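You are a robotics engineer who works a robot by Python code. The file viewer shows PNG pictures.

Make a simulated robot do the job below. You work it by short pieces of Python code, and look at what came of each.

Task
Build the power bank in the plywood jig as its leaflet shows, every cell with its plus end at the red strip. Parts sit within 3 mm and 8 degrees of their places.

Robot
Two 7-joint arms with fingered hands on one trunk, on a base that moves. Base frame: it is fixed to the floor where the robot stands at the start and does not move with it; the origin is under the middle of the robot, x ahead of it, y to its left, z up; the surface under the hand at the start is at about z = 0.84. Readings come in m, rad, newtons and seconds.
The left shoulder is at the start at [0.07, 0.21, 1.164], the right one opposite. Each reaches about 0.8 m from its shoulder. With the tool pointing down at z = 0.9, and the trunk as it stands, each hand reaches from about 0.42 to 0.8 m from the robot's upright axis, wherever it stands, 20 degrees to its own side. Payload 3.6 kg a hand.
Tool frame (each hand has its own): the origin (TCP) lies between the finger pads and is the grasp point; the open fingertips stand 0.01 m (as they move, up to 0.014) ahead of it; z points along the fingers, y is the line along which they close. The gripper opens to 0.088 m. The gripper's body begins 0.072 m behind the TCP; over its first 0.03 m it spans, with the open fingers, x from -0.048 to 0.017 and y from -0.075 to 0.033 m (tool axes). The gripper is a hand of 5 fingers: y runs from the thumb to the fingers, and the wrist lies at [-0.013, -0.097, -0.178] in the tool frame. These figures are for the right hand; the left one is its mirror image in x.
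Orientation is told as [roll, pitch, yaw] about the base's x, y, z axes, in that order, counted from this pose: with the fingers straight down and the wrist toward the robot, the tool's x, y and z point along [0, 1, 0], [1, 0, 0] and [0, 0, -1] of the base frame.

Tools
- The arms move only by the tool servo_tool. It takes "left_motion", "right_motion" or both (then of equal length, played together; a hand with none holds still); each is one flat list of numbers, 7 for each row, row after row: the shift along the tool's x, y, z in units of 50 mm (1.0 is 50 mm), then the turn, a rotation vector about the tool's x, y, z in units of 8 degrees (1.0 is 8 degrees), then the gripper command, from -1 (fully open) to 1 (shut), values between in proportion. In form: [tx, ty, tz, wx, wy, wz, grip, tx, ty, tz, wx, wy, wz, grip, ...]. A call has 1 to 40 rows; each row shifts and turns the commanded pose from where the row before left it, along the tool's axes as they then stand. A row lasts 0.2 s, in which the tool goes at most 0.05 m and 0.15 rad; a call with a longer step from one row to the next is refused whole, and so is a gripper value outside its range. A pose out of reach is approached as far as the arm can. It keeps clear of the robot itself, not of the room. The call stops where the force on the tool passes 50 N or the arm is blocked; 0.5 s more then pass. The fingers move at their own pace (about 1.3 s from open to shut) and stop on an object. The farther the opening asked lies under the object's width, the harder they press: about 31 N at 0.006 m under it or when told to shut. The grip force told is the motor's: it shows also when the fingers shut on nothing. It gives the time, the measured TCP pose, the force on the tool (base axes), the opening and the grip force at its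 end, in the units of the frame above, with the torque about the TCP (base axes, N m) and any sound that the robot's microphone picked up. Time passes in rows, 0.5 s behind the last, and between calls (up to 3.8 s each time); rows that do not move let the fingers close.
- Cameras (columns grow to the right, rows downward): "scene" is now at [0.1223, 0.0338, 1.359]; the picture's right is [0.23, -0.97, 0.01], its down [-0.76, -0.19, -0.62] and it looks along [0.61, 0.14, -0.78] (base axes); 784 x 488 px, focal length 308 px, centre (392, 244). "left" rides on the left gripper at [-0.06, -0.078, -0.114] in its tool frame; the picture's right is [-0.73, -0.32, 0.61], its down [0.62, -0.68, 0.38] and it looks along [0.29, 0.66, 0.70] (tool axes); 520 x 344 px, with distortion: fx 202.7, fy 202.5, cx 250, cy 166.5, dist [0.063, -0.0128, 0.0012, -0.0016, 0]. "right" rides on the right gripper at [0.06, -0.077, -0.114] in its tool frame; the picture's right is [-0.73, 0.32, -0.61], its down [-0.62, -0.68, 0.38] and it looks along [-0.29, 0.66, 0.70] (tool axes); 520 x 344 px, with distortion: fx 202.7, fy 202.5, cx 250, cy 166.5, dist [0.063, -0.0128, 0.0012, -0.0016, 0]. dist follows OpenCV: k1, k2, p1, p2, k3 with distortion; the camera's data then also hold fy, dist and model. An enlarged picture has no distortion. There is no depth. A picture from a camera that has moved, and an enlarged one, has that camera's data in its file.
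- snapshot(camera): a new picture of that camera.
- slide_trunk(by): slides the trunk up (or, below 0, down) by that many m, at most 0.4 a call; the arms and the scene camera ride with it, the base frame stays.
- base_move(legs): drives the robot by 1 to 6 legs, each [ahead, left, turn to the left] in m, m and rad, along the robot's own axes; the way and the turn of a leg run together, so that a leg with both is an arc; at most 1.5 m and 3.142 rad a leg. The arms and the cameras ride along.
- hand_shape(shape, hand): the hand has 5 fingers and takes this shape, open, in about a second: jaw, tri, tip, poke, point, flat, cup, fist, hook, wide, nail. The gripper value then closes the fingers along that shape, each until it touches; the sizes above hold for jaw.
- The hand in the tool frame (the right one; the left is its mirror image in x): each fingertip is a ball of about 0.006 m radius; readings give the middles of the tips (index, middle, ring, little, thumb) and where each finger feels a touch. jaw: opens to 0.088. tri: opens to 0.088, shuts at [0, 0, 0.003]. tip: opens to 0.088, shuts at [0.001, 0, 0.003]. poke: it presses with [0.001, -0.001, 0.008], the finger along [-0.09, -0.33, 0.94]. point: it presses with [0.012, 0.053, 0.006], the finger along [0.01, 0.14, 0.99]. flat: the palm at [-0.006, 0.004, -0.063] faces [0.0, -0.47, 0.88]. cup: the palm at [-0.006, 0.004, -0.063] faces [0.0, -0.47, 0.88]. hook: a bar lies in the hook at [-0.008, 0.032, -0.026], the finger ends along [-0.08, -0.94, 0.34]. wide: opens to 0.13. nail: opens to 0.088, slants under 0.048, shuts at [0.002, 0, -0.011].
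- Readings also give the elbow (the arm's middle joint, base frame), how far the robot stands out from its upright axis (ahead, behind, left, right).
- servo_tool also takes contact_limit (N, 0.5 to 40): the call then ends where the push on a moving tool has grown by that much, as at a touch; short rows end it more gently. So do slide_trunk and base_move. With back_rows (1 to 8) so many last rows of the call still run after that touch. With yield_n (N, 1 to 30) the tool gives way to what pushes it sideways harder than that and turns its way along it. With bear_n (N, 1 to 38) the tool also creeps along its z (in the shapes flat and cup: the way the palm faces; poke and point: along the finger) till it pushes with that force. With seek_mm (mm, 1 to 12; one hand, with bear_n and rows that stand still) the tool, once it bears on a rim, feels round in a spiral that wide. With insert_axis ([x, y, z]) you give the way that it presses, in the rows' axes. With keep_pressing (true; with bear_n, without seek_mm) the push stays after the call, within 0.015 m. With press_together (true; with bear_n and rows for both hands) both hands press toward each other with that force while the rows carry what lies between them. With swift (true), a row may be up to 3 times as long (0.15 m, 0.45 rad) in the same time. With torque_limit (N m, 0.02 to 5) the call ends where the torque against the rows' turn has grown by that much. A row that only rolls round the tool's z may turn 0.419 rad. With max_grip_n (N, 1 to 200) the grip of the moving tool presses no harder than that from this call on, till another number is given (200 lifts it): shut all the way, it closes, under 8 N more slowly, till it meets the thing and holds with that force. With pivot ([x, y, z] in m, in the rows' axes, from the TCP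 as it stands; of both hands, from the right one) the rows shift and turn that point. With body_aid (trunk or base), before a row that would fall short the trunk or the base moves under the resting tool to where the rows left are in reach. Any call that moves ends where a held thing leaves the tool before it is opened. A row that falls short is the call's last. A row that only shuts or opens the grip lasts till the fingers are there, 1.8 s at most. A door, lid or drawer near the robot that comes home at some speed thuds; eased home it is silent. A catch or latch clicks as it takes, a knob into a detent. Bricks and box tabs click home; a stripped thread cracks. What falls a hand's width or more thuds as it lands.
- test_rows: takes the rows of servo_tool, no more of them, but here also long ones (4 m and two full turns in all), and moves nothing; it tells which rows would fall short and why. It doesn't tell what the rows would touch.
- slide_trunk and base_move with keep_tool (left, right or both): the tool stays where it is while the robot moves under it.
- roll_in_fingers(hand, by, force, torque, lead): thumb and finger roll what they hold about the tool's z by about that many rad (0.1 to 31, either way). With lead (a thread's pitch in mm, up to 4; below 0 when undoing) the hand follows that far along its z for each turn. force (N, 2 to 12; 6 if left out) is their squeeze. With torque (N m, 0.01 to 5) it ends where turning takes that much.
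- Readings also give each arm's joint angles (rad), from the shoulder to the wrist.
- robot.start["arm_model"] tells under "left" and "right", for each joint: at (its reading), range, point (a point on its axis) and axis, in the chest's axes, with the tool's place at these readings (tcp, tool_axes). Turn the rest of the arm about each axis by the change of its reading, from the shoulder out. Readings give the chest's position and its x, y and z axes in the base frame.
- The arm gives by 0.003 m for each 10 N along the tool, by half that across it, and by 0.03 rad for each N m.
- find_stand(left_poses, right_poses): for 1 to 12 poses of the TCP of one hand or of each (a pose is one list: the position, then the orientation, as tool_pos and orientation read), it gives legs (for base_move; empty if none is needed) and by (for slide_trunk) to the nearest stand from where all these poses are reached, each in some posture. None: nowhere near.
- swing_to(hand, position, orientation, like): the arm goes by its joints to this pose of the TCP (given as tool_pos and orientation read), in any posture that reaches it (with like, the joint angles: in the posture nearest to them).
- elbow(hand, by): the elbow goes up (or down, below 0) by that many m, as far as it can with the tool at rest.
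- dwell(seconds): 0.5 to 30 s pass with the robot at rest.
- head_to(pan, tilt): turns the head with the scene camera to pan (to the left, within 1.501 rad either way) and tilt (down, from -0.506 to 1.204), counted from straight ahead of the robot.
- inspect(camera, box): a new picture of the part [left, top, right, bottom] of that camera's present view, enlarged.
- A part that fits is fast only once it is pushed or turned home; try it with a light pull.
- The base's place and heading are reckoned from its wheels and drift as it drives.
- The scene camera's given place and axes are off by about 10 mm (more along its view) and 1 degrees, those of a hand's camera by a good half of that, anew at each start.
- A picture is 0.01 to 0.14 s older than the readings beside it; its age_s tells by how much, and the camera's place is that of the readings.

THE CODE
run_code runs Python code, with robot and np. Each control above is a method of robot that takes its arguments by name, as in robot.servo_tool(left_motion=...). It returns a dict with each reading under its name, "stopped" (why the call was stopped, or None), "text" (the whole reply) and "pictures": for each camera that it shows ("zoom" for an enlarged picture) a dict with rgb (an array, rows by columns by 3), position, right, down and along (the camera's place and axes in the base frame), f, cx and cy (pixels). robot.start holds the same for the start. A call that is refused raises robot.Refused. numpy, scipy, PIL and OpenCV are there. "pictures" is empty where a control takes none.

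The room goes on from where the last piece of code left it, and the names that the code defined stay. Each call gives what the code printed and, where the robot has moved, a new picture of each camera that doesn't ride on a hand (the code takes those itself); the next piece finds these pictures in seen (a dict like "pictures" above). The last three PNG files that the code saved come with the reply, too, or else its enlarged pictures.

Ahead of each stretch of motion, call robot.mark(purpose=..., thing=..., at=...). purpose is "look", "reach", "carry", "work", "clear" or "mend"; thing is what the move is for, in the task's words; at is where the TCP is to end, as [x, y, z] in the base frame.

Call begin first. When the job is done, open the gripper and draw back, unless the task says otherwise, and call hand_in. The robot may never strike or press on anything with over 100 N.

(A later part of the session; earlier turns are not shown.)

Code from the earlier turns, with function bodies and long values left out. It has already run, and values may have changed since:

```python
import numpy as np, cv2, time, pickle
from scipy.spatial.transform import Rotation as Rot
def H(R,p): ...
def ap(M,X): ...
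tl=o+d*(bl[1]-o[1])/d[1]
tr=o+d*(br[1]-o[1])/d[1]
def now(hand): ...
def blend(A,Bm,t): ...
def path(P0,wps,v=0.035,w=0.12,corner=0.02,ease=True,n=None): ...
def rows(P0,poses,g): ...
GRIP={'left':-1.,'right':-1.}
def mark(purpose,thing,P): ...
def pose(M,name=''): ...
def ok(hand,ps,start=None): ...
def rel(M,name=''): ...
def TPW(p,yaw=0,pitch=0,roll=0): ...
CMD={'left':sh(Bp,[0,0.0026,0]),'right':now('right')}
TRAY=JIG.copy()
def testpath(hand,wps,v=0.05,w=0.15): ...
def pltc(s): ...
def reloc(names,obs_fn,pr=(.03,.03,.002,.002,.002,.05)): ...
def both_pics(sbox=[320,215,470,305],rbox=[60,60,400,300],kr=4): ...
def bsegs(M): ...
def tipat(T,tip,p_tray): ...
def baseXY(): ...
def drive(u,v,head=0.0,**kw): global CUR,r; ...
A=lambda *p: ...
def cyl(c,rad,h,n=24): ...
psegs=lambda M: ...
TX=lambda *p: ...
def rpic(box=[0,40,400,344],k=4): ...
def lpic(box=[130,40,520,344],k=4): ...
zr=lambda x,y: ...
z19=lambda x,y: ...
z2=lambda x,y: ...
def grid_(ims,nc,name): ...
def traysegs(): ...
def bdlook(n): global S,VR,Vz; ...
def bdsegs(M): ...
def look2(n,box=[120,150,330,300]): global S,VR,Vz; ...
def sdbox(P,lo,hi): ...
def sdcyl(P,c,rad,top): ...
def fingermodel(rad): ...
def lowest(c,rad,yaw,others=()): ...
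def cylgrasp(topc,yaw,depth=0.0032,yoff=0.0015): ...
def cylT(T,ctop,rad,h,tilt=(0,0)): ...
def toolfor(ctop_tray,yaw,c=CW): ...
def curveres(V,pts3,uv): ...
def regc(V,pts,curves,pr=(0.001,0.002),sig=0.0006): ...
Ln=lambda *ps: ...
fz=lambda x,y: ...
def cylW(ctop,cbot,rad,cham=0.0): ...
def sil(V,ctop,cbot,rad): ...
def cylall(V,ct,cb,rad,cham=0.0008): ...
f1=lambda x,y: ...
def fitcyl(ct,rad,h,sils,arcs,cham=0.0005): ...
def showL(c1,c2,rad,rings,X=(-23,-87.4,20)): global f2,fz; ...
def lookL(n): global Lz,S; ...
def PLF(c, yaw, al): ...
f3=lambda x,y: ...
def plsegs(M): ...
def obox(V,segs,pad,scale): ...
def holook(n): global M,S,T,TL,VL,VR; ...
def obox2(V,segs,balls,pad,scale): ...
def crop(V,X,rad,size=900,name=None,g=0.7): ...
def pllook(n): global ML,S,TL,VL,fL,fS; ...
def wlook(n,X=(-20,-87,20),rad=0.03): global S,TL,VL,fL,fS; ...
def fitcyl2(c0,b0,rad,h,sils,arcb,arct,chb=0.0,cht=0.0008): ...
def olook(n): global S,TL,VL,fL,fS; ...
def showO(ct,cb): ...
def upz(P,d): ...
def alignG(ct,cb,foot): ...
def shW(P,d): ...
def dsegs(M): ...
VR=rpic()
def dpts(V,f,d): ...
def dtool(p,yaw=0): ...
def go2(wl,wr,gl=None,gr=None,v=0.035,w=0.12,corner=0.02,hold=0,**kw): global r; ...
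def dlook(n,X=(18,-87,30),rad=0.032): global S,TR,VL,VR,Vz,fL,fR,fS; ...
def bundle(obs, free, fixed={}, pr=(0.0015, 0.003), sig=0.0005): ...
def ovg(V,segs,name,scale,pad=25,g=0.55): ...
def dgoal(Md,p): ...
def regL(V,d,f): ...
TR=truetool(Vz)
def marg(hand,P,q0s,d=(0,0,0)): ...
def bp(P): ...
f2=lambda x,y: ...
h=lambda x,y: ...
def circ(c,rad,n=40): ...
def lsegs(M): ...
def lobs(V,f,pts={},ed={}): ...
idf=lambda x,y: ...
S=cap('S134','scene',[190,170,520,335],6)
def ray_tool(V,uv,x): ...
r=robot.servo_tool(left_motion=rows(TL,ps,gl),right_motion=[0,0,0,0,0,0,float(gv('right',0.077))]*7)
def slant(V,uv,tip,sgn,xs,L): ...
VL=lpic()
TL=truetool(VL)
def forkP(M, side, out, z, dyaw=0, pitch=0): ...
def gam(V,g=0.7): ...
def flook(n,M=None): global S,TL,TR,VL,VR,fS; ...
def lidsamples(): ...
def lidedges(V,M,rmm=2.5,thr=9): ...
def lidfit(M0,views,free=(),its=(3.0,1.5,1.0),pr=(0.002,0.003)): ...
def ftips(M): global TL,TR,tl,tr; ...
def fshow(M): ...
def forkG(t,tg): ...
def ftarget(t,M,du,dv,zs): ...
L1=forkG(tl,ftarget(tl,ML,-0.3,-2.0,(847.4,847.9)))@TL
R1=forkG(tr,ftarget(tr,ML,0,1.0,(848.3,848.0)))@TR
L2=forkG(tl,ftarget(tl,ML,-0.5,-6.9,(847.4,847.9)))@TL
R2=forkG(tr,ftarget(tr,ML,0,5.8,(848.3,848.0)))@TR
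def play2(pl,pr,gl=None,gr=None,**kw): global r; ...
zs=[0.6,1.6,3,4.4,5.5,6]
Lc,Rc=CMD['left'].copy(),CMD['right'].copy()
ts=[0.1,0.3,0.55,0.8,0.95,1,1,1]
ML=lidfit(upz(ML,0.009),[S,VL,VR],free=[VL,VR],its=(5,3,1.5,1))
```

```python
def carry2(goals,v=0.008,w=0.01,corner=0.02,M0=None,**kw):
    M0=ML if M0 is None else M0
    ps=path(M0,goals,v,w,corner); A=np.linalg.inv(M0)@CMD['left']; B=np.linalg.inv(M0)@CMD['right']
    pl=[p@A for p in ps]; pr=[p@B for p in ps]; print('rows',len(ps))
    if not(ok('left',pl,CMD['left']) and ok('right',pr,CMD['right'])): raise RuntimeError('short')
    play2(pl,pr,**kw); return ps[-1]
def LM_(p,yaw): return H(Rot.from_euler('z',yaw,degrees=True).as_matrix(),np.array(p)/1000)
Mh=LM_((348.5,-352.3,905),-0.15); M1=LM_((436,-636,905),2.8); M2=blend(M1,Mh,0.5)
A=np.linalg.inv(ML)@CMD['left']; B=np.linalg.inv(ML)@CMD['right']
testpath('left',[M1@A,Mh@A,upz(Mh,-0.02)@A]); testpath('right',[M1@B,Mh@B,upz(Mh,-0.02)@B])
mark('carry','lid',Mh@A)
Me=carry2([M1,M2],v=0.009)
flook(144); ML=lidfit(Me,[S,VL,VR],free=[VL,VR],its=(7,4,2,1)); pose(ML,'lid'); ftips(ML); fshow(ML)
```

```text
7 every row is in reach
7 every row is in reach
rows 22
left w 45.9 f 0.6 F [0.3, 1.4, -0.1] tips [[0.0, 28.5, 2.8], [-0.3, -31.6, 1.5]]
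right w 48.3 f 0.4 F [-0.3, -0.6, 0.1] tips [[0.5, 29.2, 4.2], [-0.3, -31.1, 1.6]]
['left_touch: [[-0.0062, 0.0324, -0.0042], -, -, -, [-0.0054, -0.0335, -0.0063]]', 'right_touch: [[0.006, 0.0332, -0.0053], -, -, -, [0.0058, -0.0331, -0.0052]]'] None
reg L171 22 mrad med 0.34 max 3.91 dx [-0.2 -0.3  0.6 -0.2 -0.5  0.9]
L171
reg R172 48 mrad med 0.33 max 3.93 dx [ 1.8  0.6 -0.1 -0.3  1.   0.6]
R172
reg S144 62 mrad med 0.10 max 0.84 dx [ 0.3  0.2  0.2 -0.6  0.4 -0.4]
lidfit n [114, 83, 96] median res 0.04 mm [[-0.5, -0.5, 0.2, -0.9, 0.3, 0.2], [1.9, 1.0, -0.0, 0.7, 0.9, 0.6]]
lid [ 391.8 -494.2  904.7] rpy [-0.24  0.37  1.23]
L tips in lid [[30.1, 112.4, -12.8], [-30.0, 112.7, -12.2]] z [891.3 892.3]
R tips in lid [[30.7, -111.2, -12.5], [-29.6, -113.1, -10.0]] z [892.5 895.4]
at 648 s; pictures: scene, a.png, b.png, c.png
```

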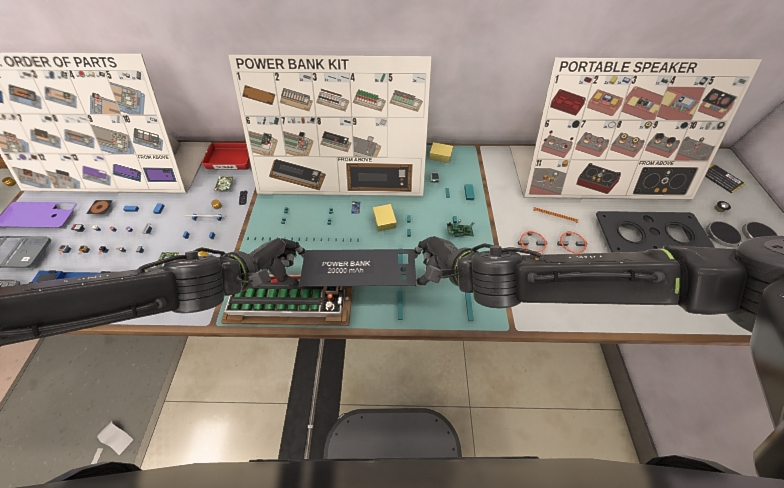

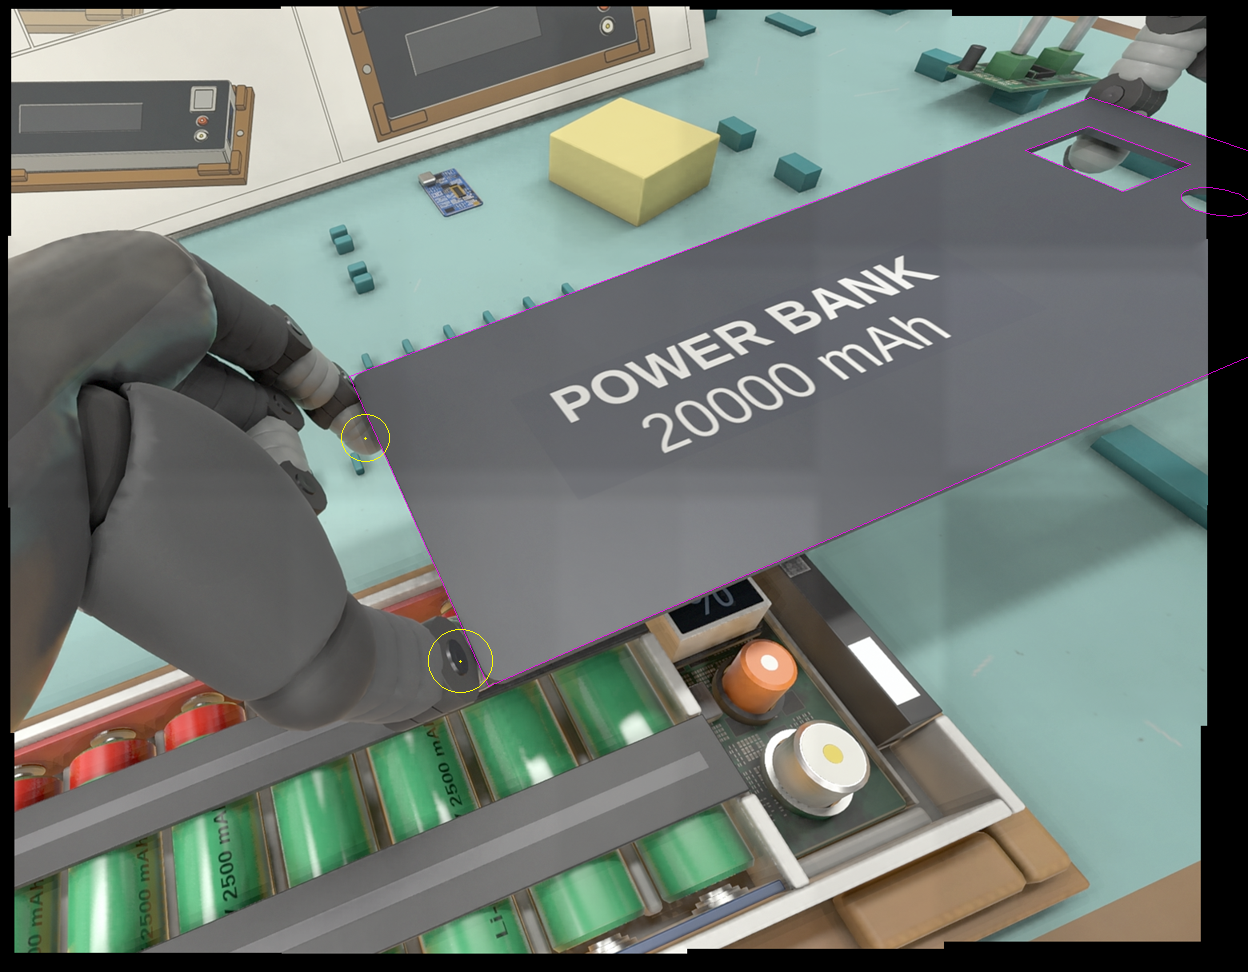

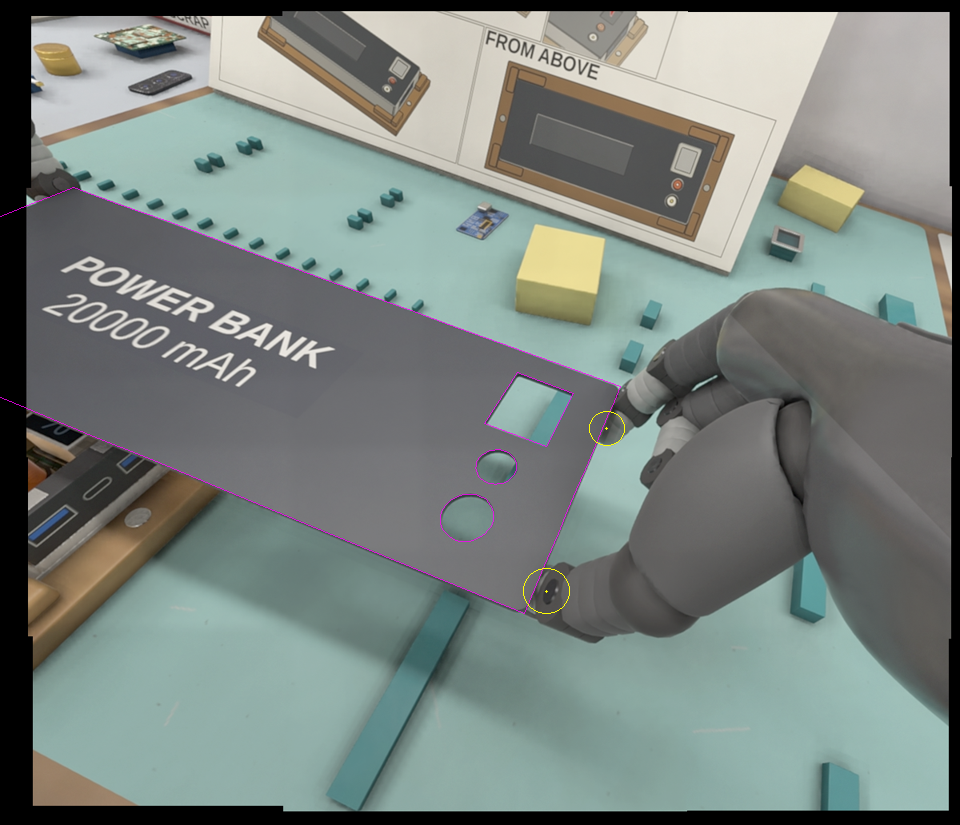

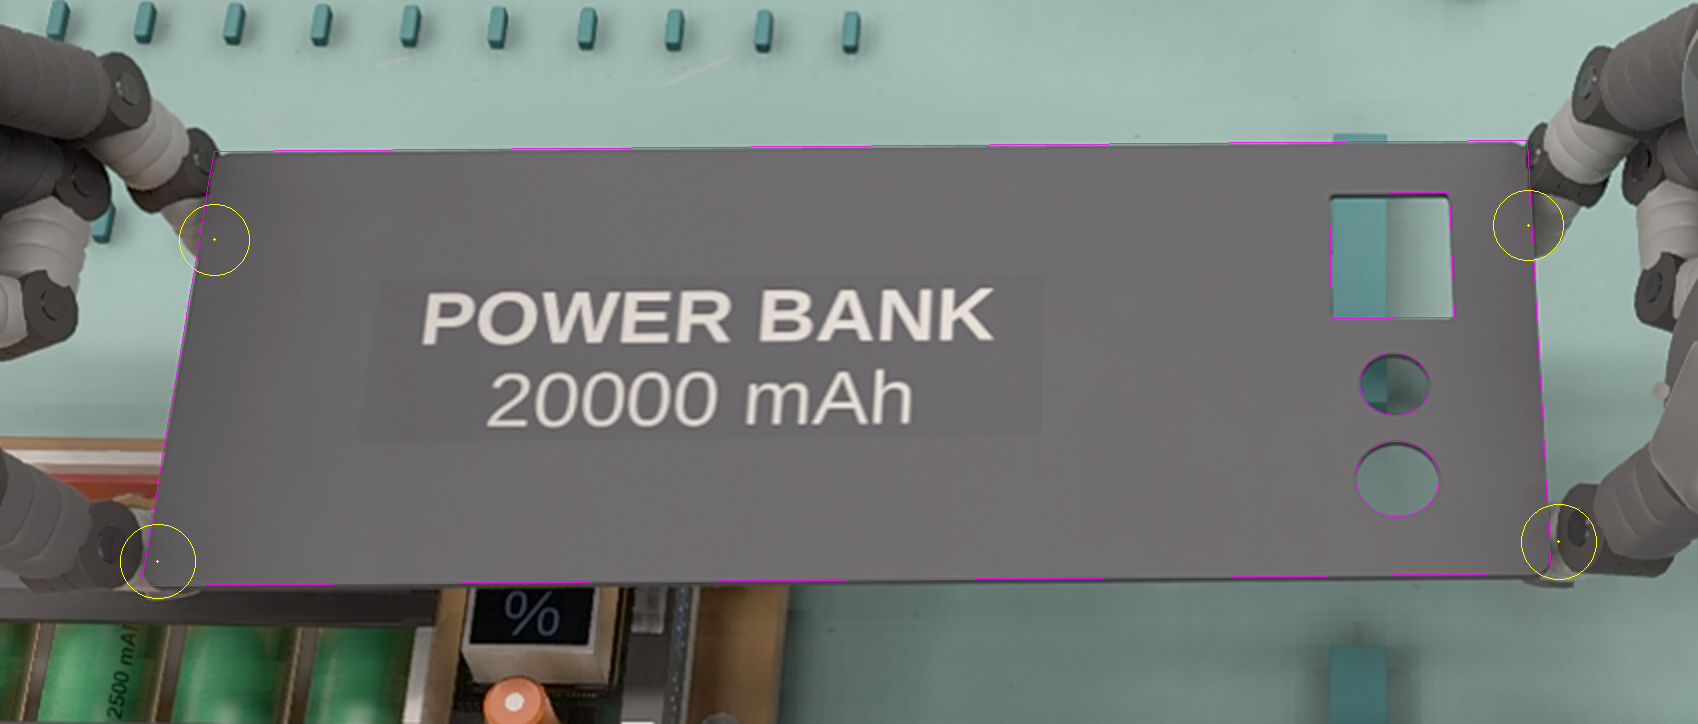

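```python
mark('carry','lid',shW(CMD['right'],(348.5-391.8,-352.3+494.2,0)))
Me=carry2([Mh],v=0.009)
flook(145); ML=lidfit(Me,[S,VL,VR],free=[VL,VR],its=(7,4,2,1)); rel(ML); ftips(ML); fshow(ML)
```

```text
rows 19
left w 45.9 f 1.3 F [-1.6, 0.7, -0.5] tips [[0.0, 28.5, 2.8], [-0.3, -31.6, 1.5]]
right w 48.3 f 0.5 F [1.0, -0.1, -0.2] tips [[0.5, 29.2, 4.2], [-0.3, -31.1, 1.6]]
['left_touch: [[-0.0057, 0.0334, -0.0049], -, -, -, [-0.0062, -0.0343, -0.0071]]', 'right_touch: [-, -, -, -, [0.0059, -0.0334, -0.0048]]'] None
reg L173 25 mrad med 0.35 max 14.21 dx [ 0.4  0.2  0.2 -0.1  0.5 -0.5]
L173
reg R174 2 mrad med 1.63 max 3.13 dx [ 0.9 -0.5  0.3  0.3  2.7  2.1]
R174
reg S145 63 mrad med 0.12 max 0.74 dx [ 0.3  0.2  0.3 -0.5  0.5 -0.4]
lidfit n [105, 85, 97] median res 0.05 mm [[0.4, 0.6, 0.0, 0.5, 0.4, -1.7], [2.7, -0.5, -0.1, 0.6, 4.1, -0.6]]
 in tray [ 0.4 -0.2 54.2] rpy [ 0.13 -0.13 -0.11]
L tips in lid [[30.2, 112.3, -13.0], [-29.9, 112.6, -12.6]] z [892.2 892.4]
R tips in lid [[30.6, -111.3, -13.0], [-29.7, -113.1, -10.3]] z [891.8 894.3]
at 653 s; pictures: scene, a.png, b.png, c.png
```

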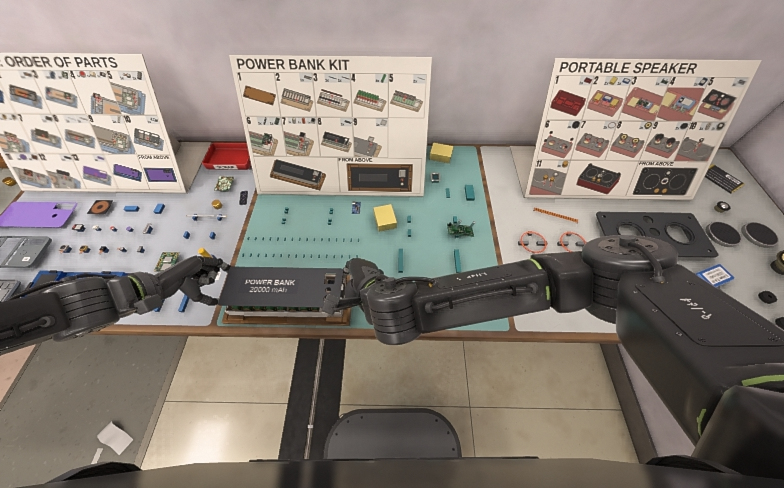

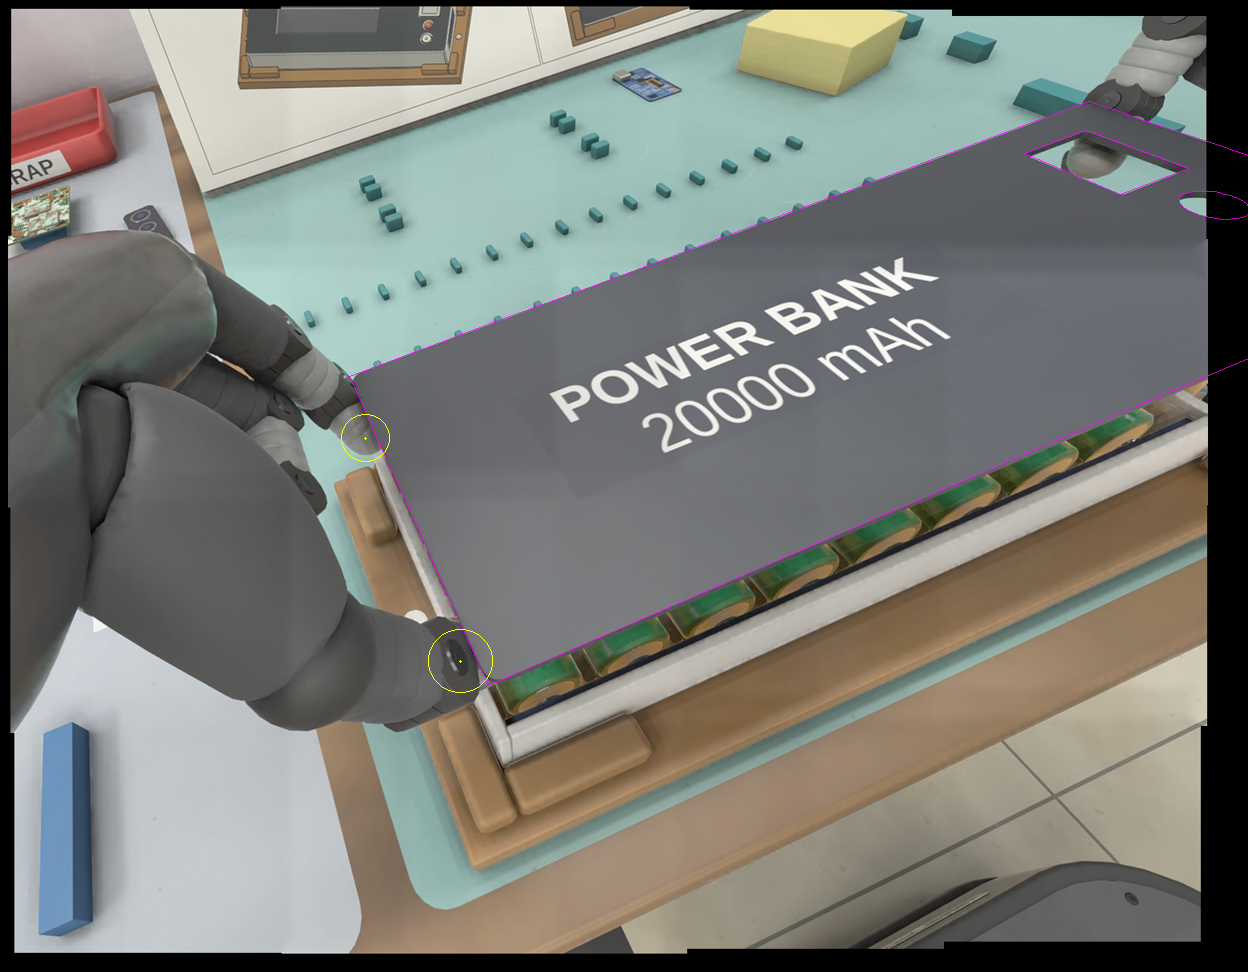

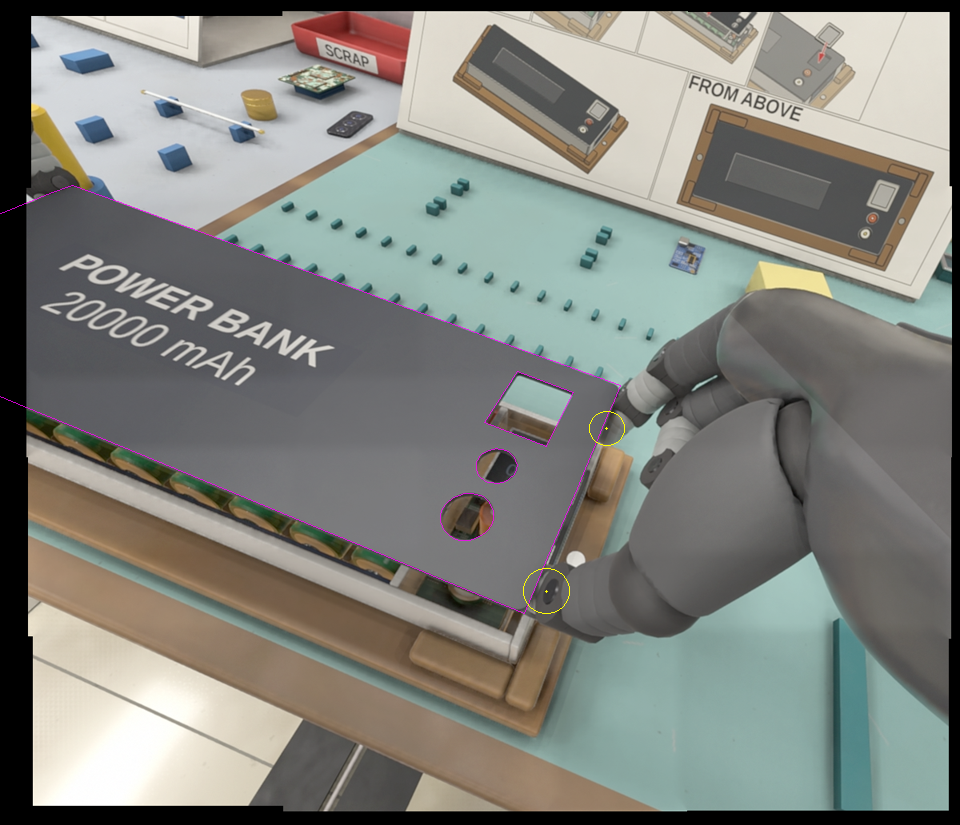

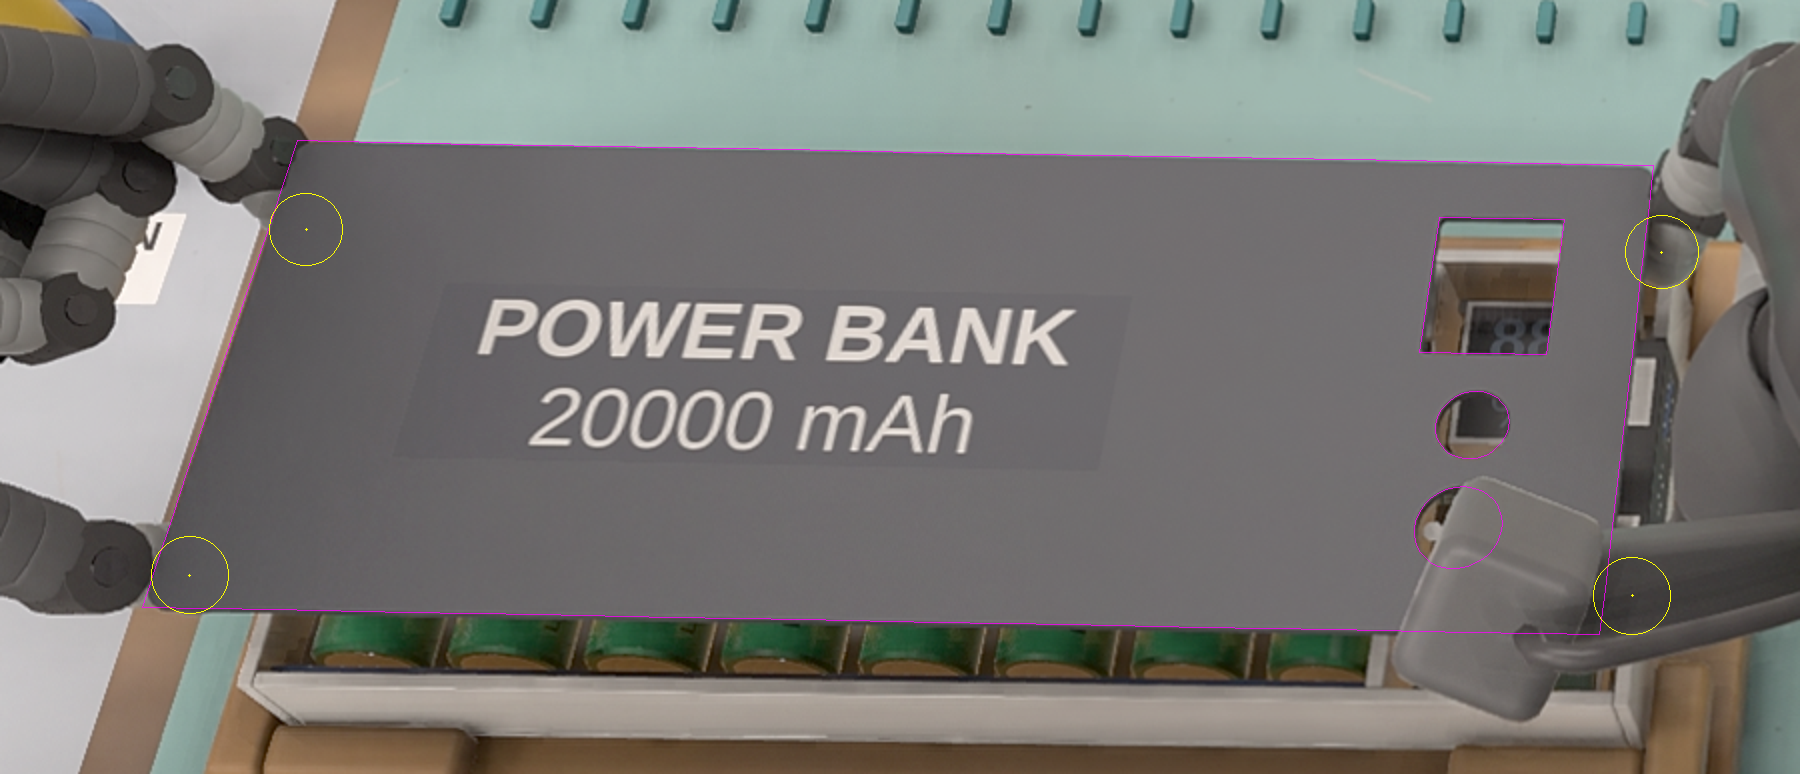

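```python
def ftray(t,vs,z,du=0):
    q=ap(np.linalg.inv(TRAY),t); q[:,0]+=du/1000; q[:,1]=np.array(vs)/1000; q[:,2]=np.array(z)/1000; return ap(TRAY,q)
print((ap(np.linalg.inv(TRAY),tl)*1000).round(1),(ap(np.linalg.inv(TRAY),tr)*1000).round(1))
gl_=forkG(tl,ftray(tl,114.4,32,-0.4)); gr_=forkG(tr,ftray(tr,-114.3,32,-0.4))
Pl=gl_@CMD['left']; Pr=gr_@CMD['right']
mark('carry','lid',shW(Pr,(0,0,-6)))
go2([Pl],[Pr],v=0.002,w=0.006)
Me=TX(0,0,41.5)
flook(146); ML=lidfit(Me,[S,VL,VR],free=[VL,VR],its=(5,3,2,1)); rel(ML); ftips(ML); fshow(ML)
print((ap(np.linalg.inv(TRAY),tl)*1000).round(1),(ap(np.linalg.inv(TRAY),tr)*1000).round(1))
```

```text
[[ 30.9 112.1  41.5]
 [-29.2 112.5  41.8]] [[  30.8 -111.5   41.1]
 [ -29.5 -113.2   43.6]]
left at [ 348.9 -235.4  885. ] rpy [-30.1  -1.   -0.3] w 45.9 f 1.2 F [ 0.1 -0.1  0. ] err [-1.4  0.5 -0.6] mm [-0.53  0.   -0.43] deg | stopped: None
    left joints allow a turn about the tool's z of: [1.92, -3.316]
    right joints allow a turn about the tool's z of: [0.175, -6.109]
right at [ 348.  -466.   885.5] rpy [29.9 -1.9 -1.9] w 47.9 f 0.5 F [-0.5 -0.3 -0.1] err [-2.6  1.6  0.2] mm [-0.1   0.3   0.03] deg | stopped: None
    left joints allow a turn about the tool's z of: [1.92, -3.316]
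    right joints allow a turn about the tool's z of: [0.175, -6.109]
reg L175 19 mrad med 0.46 max 4.48 dx [ 0.7 -0.7  1.2  0.6  0.4 -0.2]
L175
reg R176 69 mrad med 0.30 max 5.70 dx [ 1.8  0.3  0.6 -2.8  0.1 -1.7]
R176
reg S146 63 mrad med 0.12 max 0.73 dx [ 0.3  0.2  0.3 -0.6  0.5 -0.4]
Traceback (most recent call last):
  File "code367", line 9, in <module>
    flook(146); ML=lidfit(Me,[S,VL,VR],free=[VL,VR],its=(5,3,2,1)); rel(ML); ftips(ML); fshow(ML)
                   ~~~~~~^^^^^^^^^^^^^^^^^^^^^^^^^^^^^^^^^^^^^^^^^
  File "code359", line 34, in lidfit
    E=[lidedges(V,M,rmm) for V in views]; Mb=M.copy()
       ~~~~~~~~^^^^^^^^^
  File "code359", line 16, in lidedges
    Xc=ap(np.linalg.inv(Cw(V)),ap(M,P))
                               ~~^^^^^
IndexError: too many indices for array: array is 1-dimensional, but 2 were indexed
at 655 s; pictures: scene, 4767_zoom.png, 4768_zoom.png, 4769_zoom.png
```

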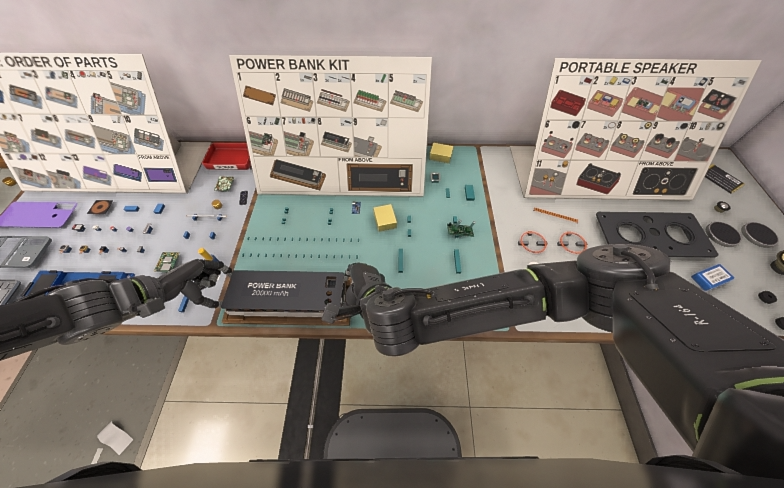

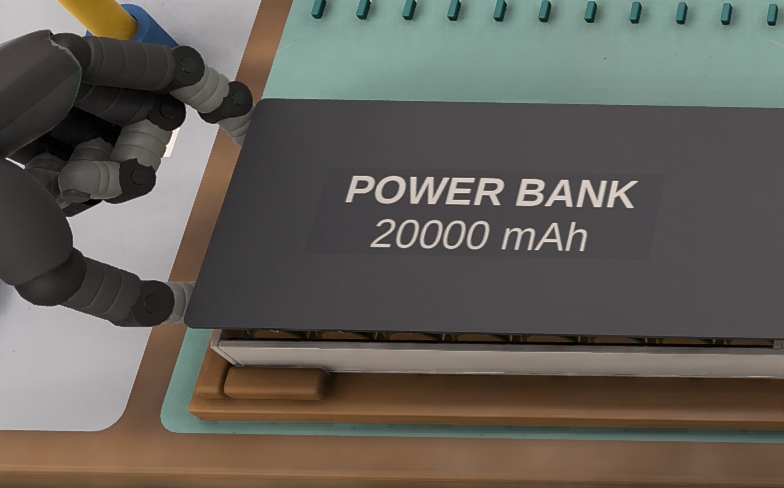

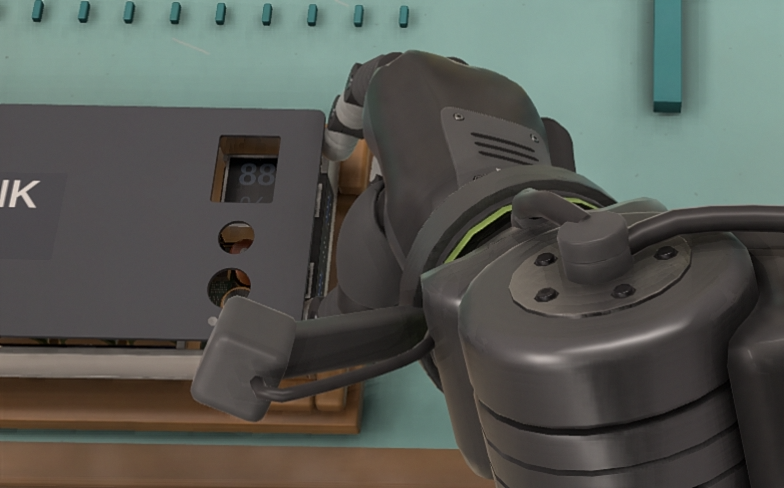

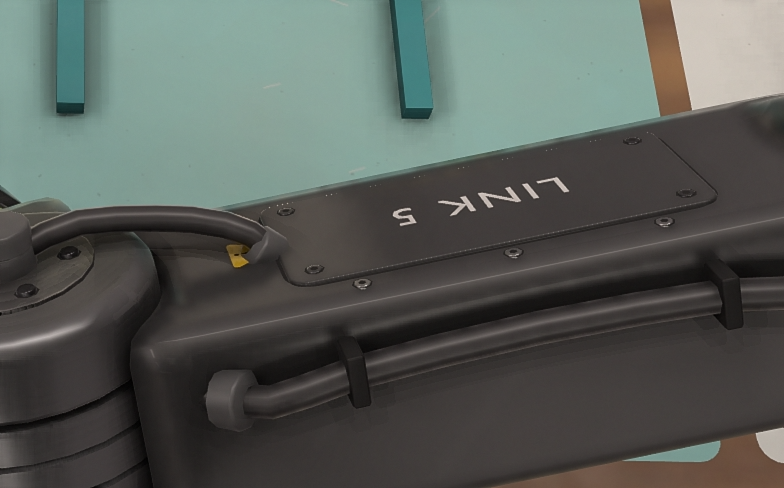

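```python
def TM(u,v,z,yaw=0): return TRAY@LM_((u,v,z),yaw)
Me=TM(0,0,41.5)
ML=lidfit(Me,[S,VL,VR],free=[VL,VR],its=(5,3,2,1)); rel(ML); ftips(ML); fshow(ML)
def ptt(): print('tips in tray',(ap(np.linalg.inv(TRAY),tl)*1000).round(1).tolist(),(ap(np.linalg.inv(TRAY),tr)*1000).round(1).tolist())
ptt()
```

```text
lidfit n [107, 78, 94] median res 0.05 mm [[0.9, -0.6, 0.9, 0.6, -0.5, -1.2], [1.4, 0.5, 0.3, -1.2, 1.7, -2.0]]
 in tray [-0.8  0.1 41. ] rpy [ 0.07  0.63 -0.14]
L tips in lid [[30.3, 114.6, -9.4], [-29.9, 115.0, -9.8]] z [882.1 882.4]
R tips in lid [[31.1, -114.2, -7.8], [-29.3, -114.5, -8.8]] z [883.4 883.2]
tips in tray [[29.6, 114.7, 31.5], [-30.5, 115.2, 31.7]] [[29.9, -114.1, 32.7], [-30.5, -114.3, 32.5]]
at 655 s; pictures: a.png, b.png, c.png
```

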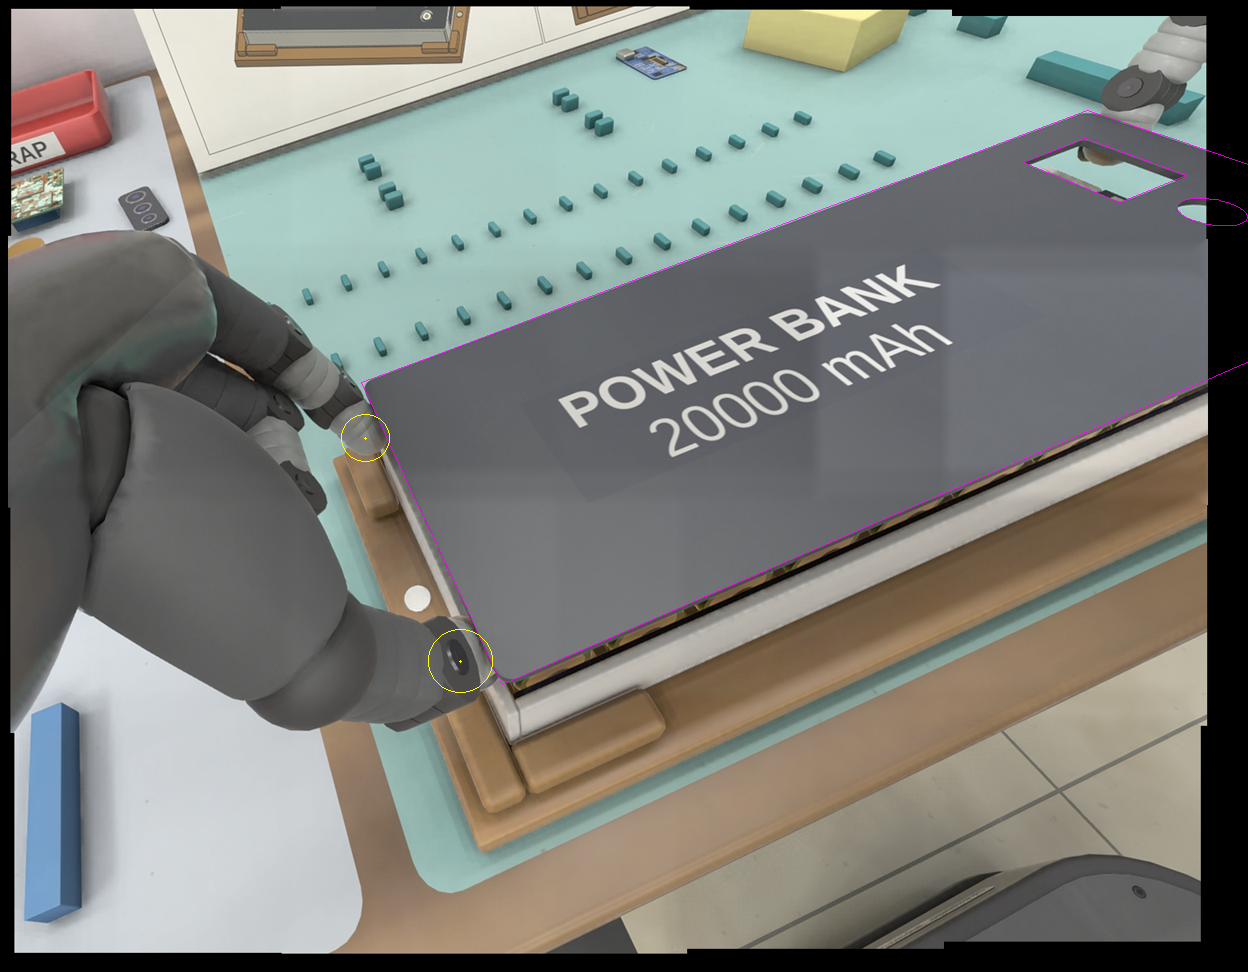

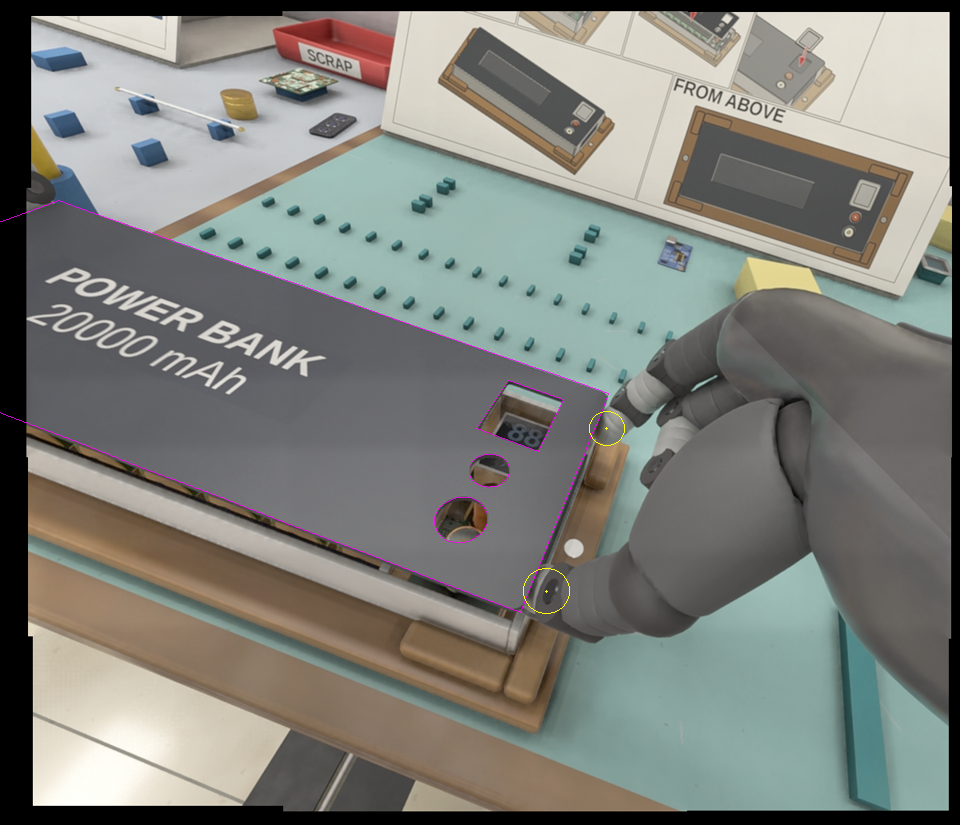

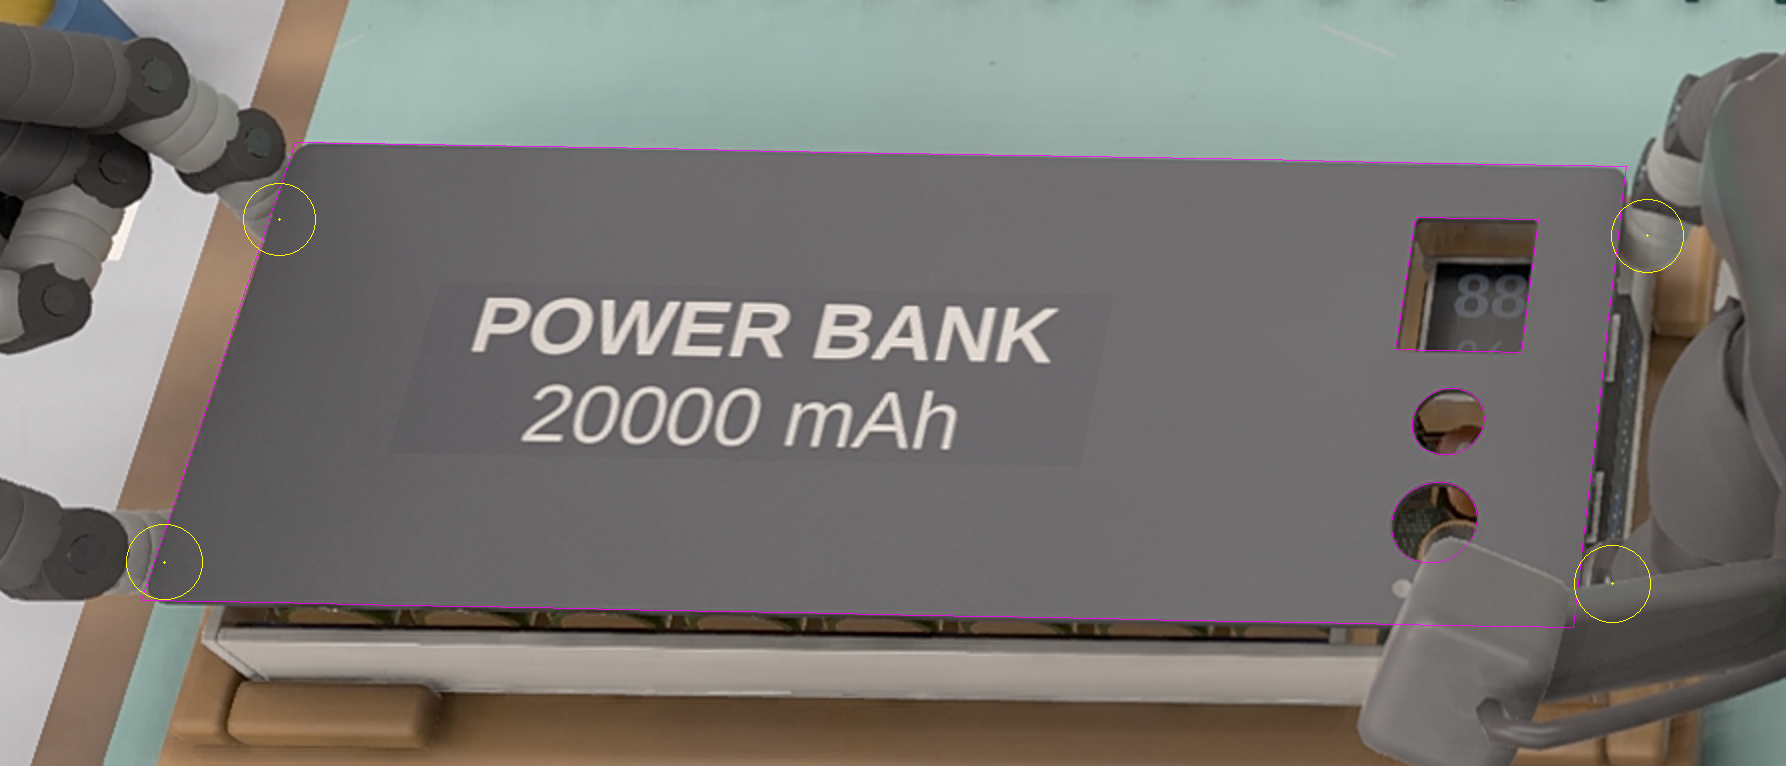

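```python
gl_=forkG(tl,ftray(tl,116.2,28.3,0.7)); gr_=forkG(tr,ftray(tr,-115.8,28.5,0.7))
Pl=gl_@CMD['left']; Pr=gr_@CMD['right']
go2([Pl],[Pr],v=0.001,w=0.006,hold=2)
flook(147); ML=lidfit(TM(0,0,34.5),[S,VL,VR],free=[VL,VR],its=(5,3,2,1)); rel(ML); ftips(ML); fshow(ML); ptt()
print([l for l in r['text'].split('\n') if 'touch' in l or 'heard' in l])
```

```text
left at [ 350.5 -232.8  881.8] rpy [-29.7  -1.2   0.7] w 46.0 f 0.6 F [-0.3  0.5  0.6] err [-0.5  1.7 -0.5] mm [-0.13 -0.03  0.07] deg | stopped: stopped in row 9 (right hand): the held thing left the tool; the commanded pose is now the measured one
    left joints allow a turn about the tool's z of: [1.92, -3.316]
    right joints allow a turn about the tool's z of: [0.175, -6.109]
    stopped in row 9 (right hand): the held thing left the tool; the commanded pose is now the measured one
right at [ 348.6 -468.   882.8] rpy [29.7 -1.9 -2. ] w 51.3 f 0.1 F [ 0.5 -0.1 -0.8] err [-2.7  1.2  1.6] mm [-0.33  0.02  0.17] deg | stopped: stopped in row 9 (right hand): the held thing left the tool; the commanded pose is now the measured one
    left joints allow a turn about the tool's z of: [1.92, -3.316]
    right joints allow a turn about the tool's z of: [0.175, -6.109]
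    stopped in row 9 (right hand): the held thing left the tool; the commanded pose is now the measured one
reg L177 15 mrad med 0.35 max 1.46 dx [ 1.2 -0.6 -0.2  1.4  0.2 -0.7]
L177
reg R178 66 mrad med 0.32 max 5.07 dx [ 1.1  0.7 -0.2 -0.9  1.1 -2.3]
R178
reg S147 63 mrad med 0.11 max 0.82 dx [ 0.4  0.2  0.2 -0.5  0.5 -0.4]
lidfit n [99, 80, 91] median res 0.05 mm [[1.4, -0.5, -0.4, 1.9, 0.4, -1.6], [0.7, 1.0, -0.4, 0.5, 2.6, -2.5]]
 in tray [ 0.3  0.6 33.9] rpy [ 1.07  4.25 -0.42]
L tips in lid [[29.8, 116.4, -4.9], [-30.1, 115.4, -9.2]] z [879.7 879.8]
R tips in lid [[34.1, -117.5, 0.0], [-29.5, -115.9, -4.0]] z [879.9 880.7]
tips in tray [[30.7, 116.8, 29.0], [-29.5, 116.4, 29.1]] [[33.3, -117.2, 29.3], [-30.5, -115.0, 30.0]]
[]
at 658 s; pictures: scene, a.png, b.png, c.png
```

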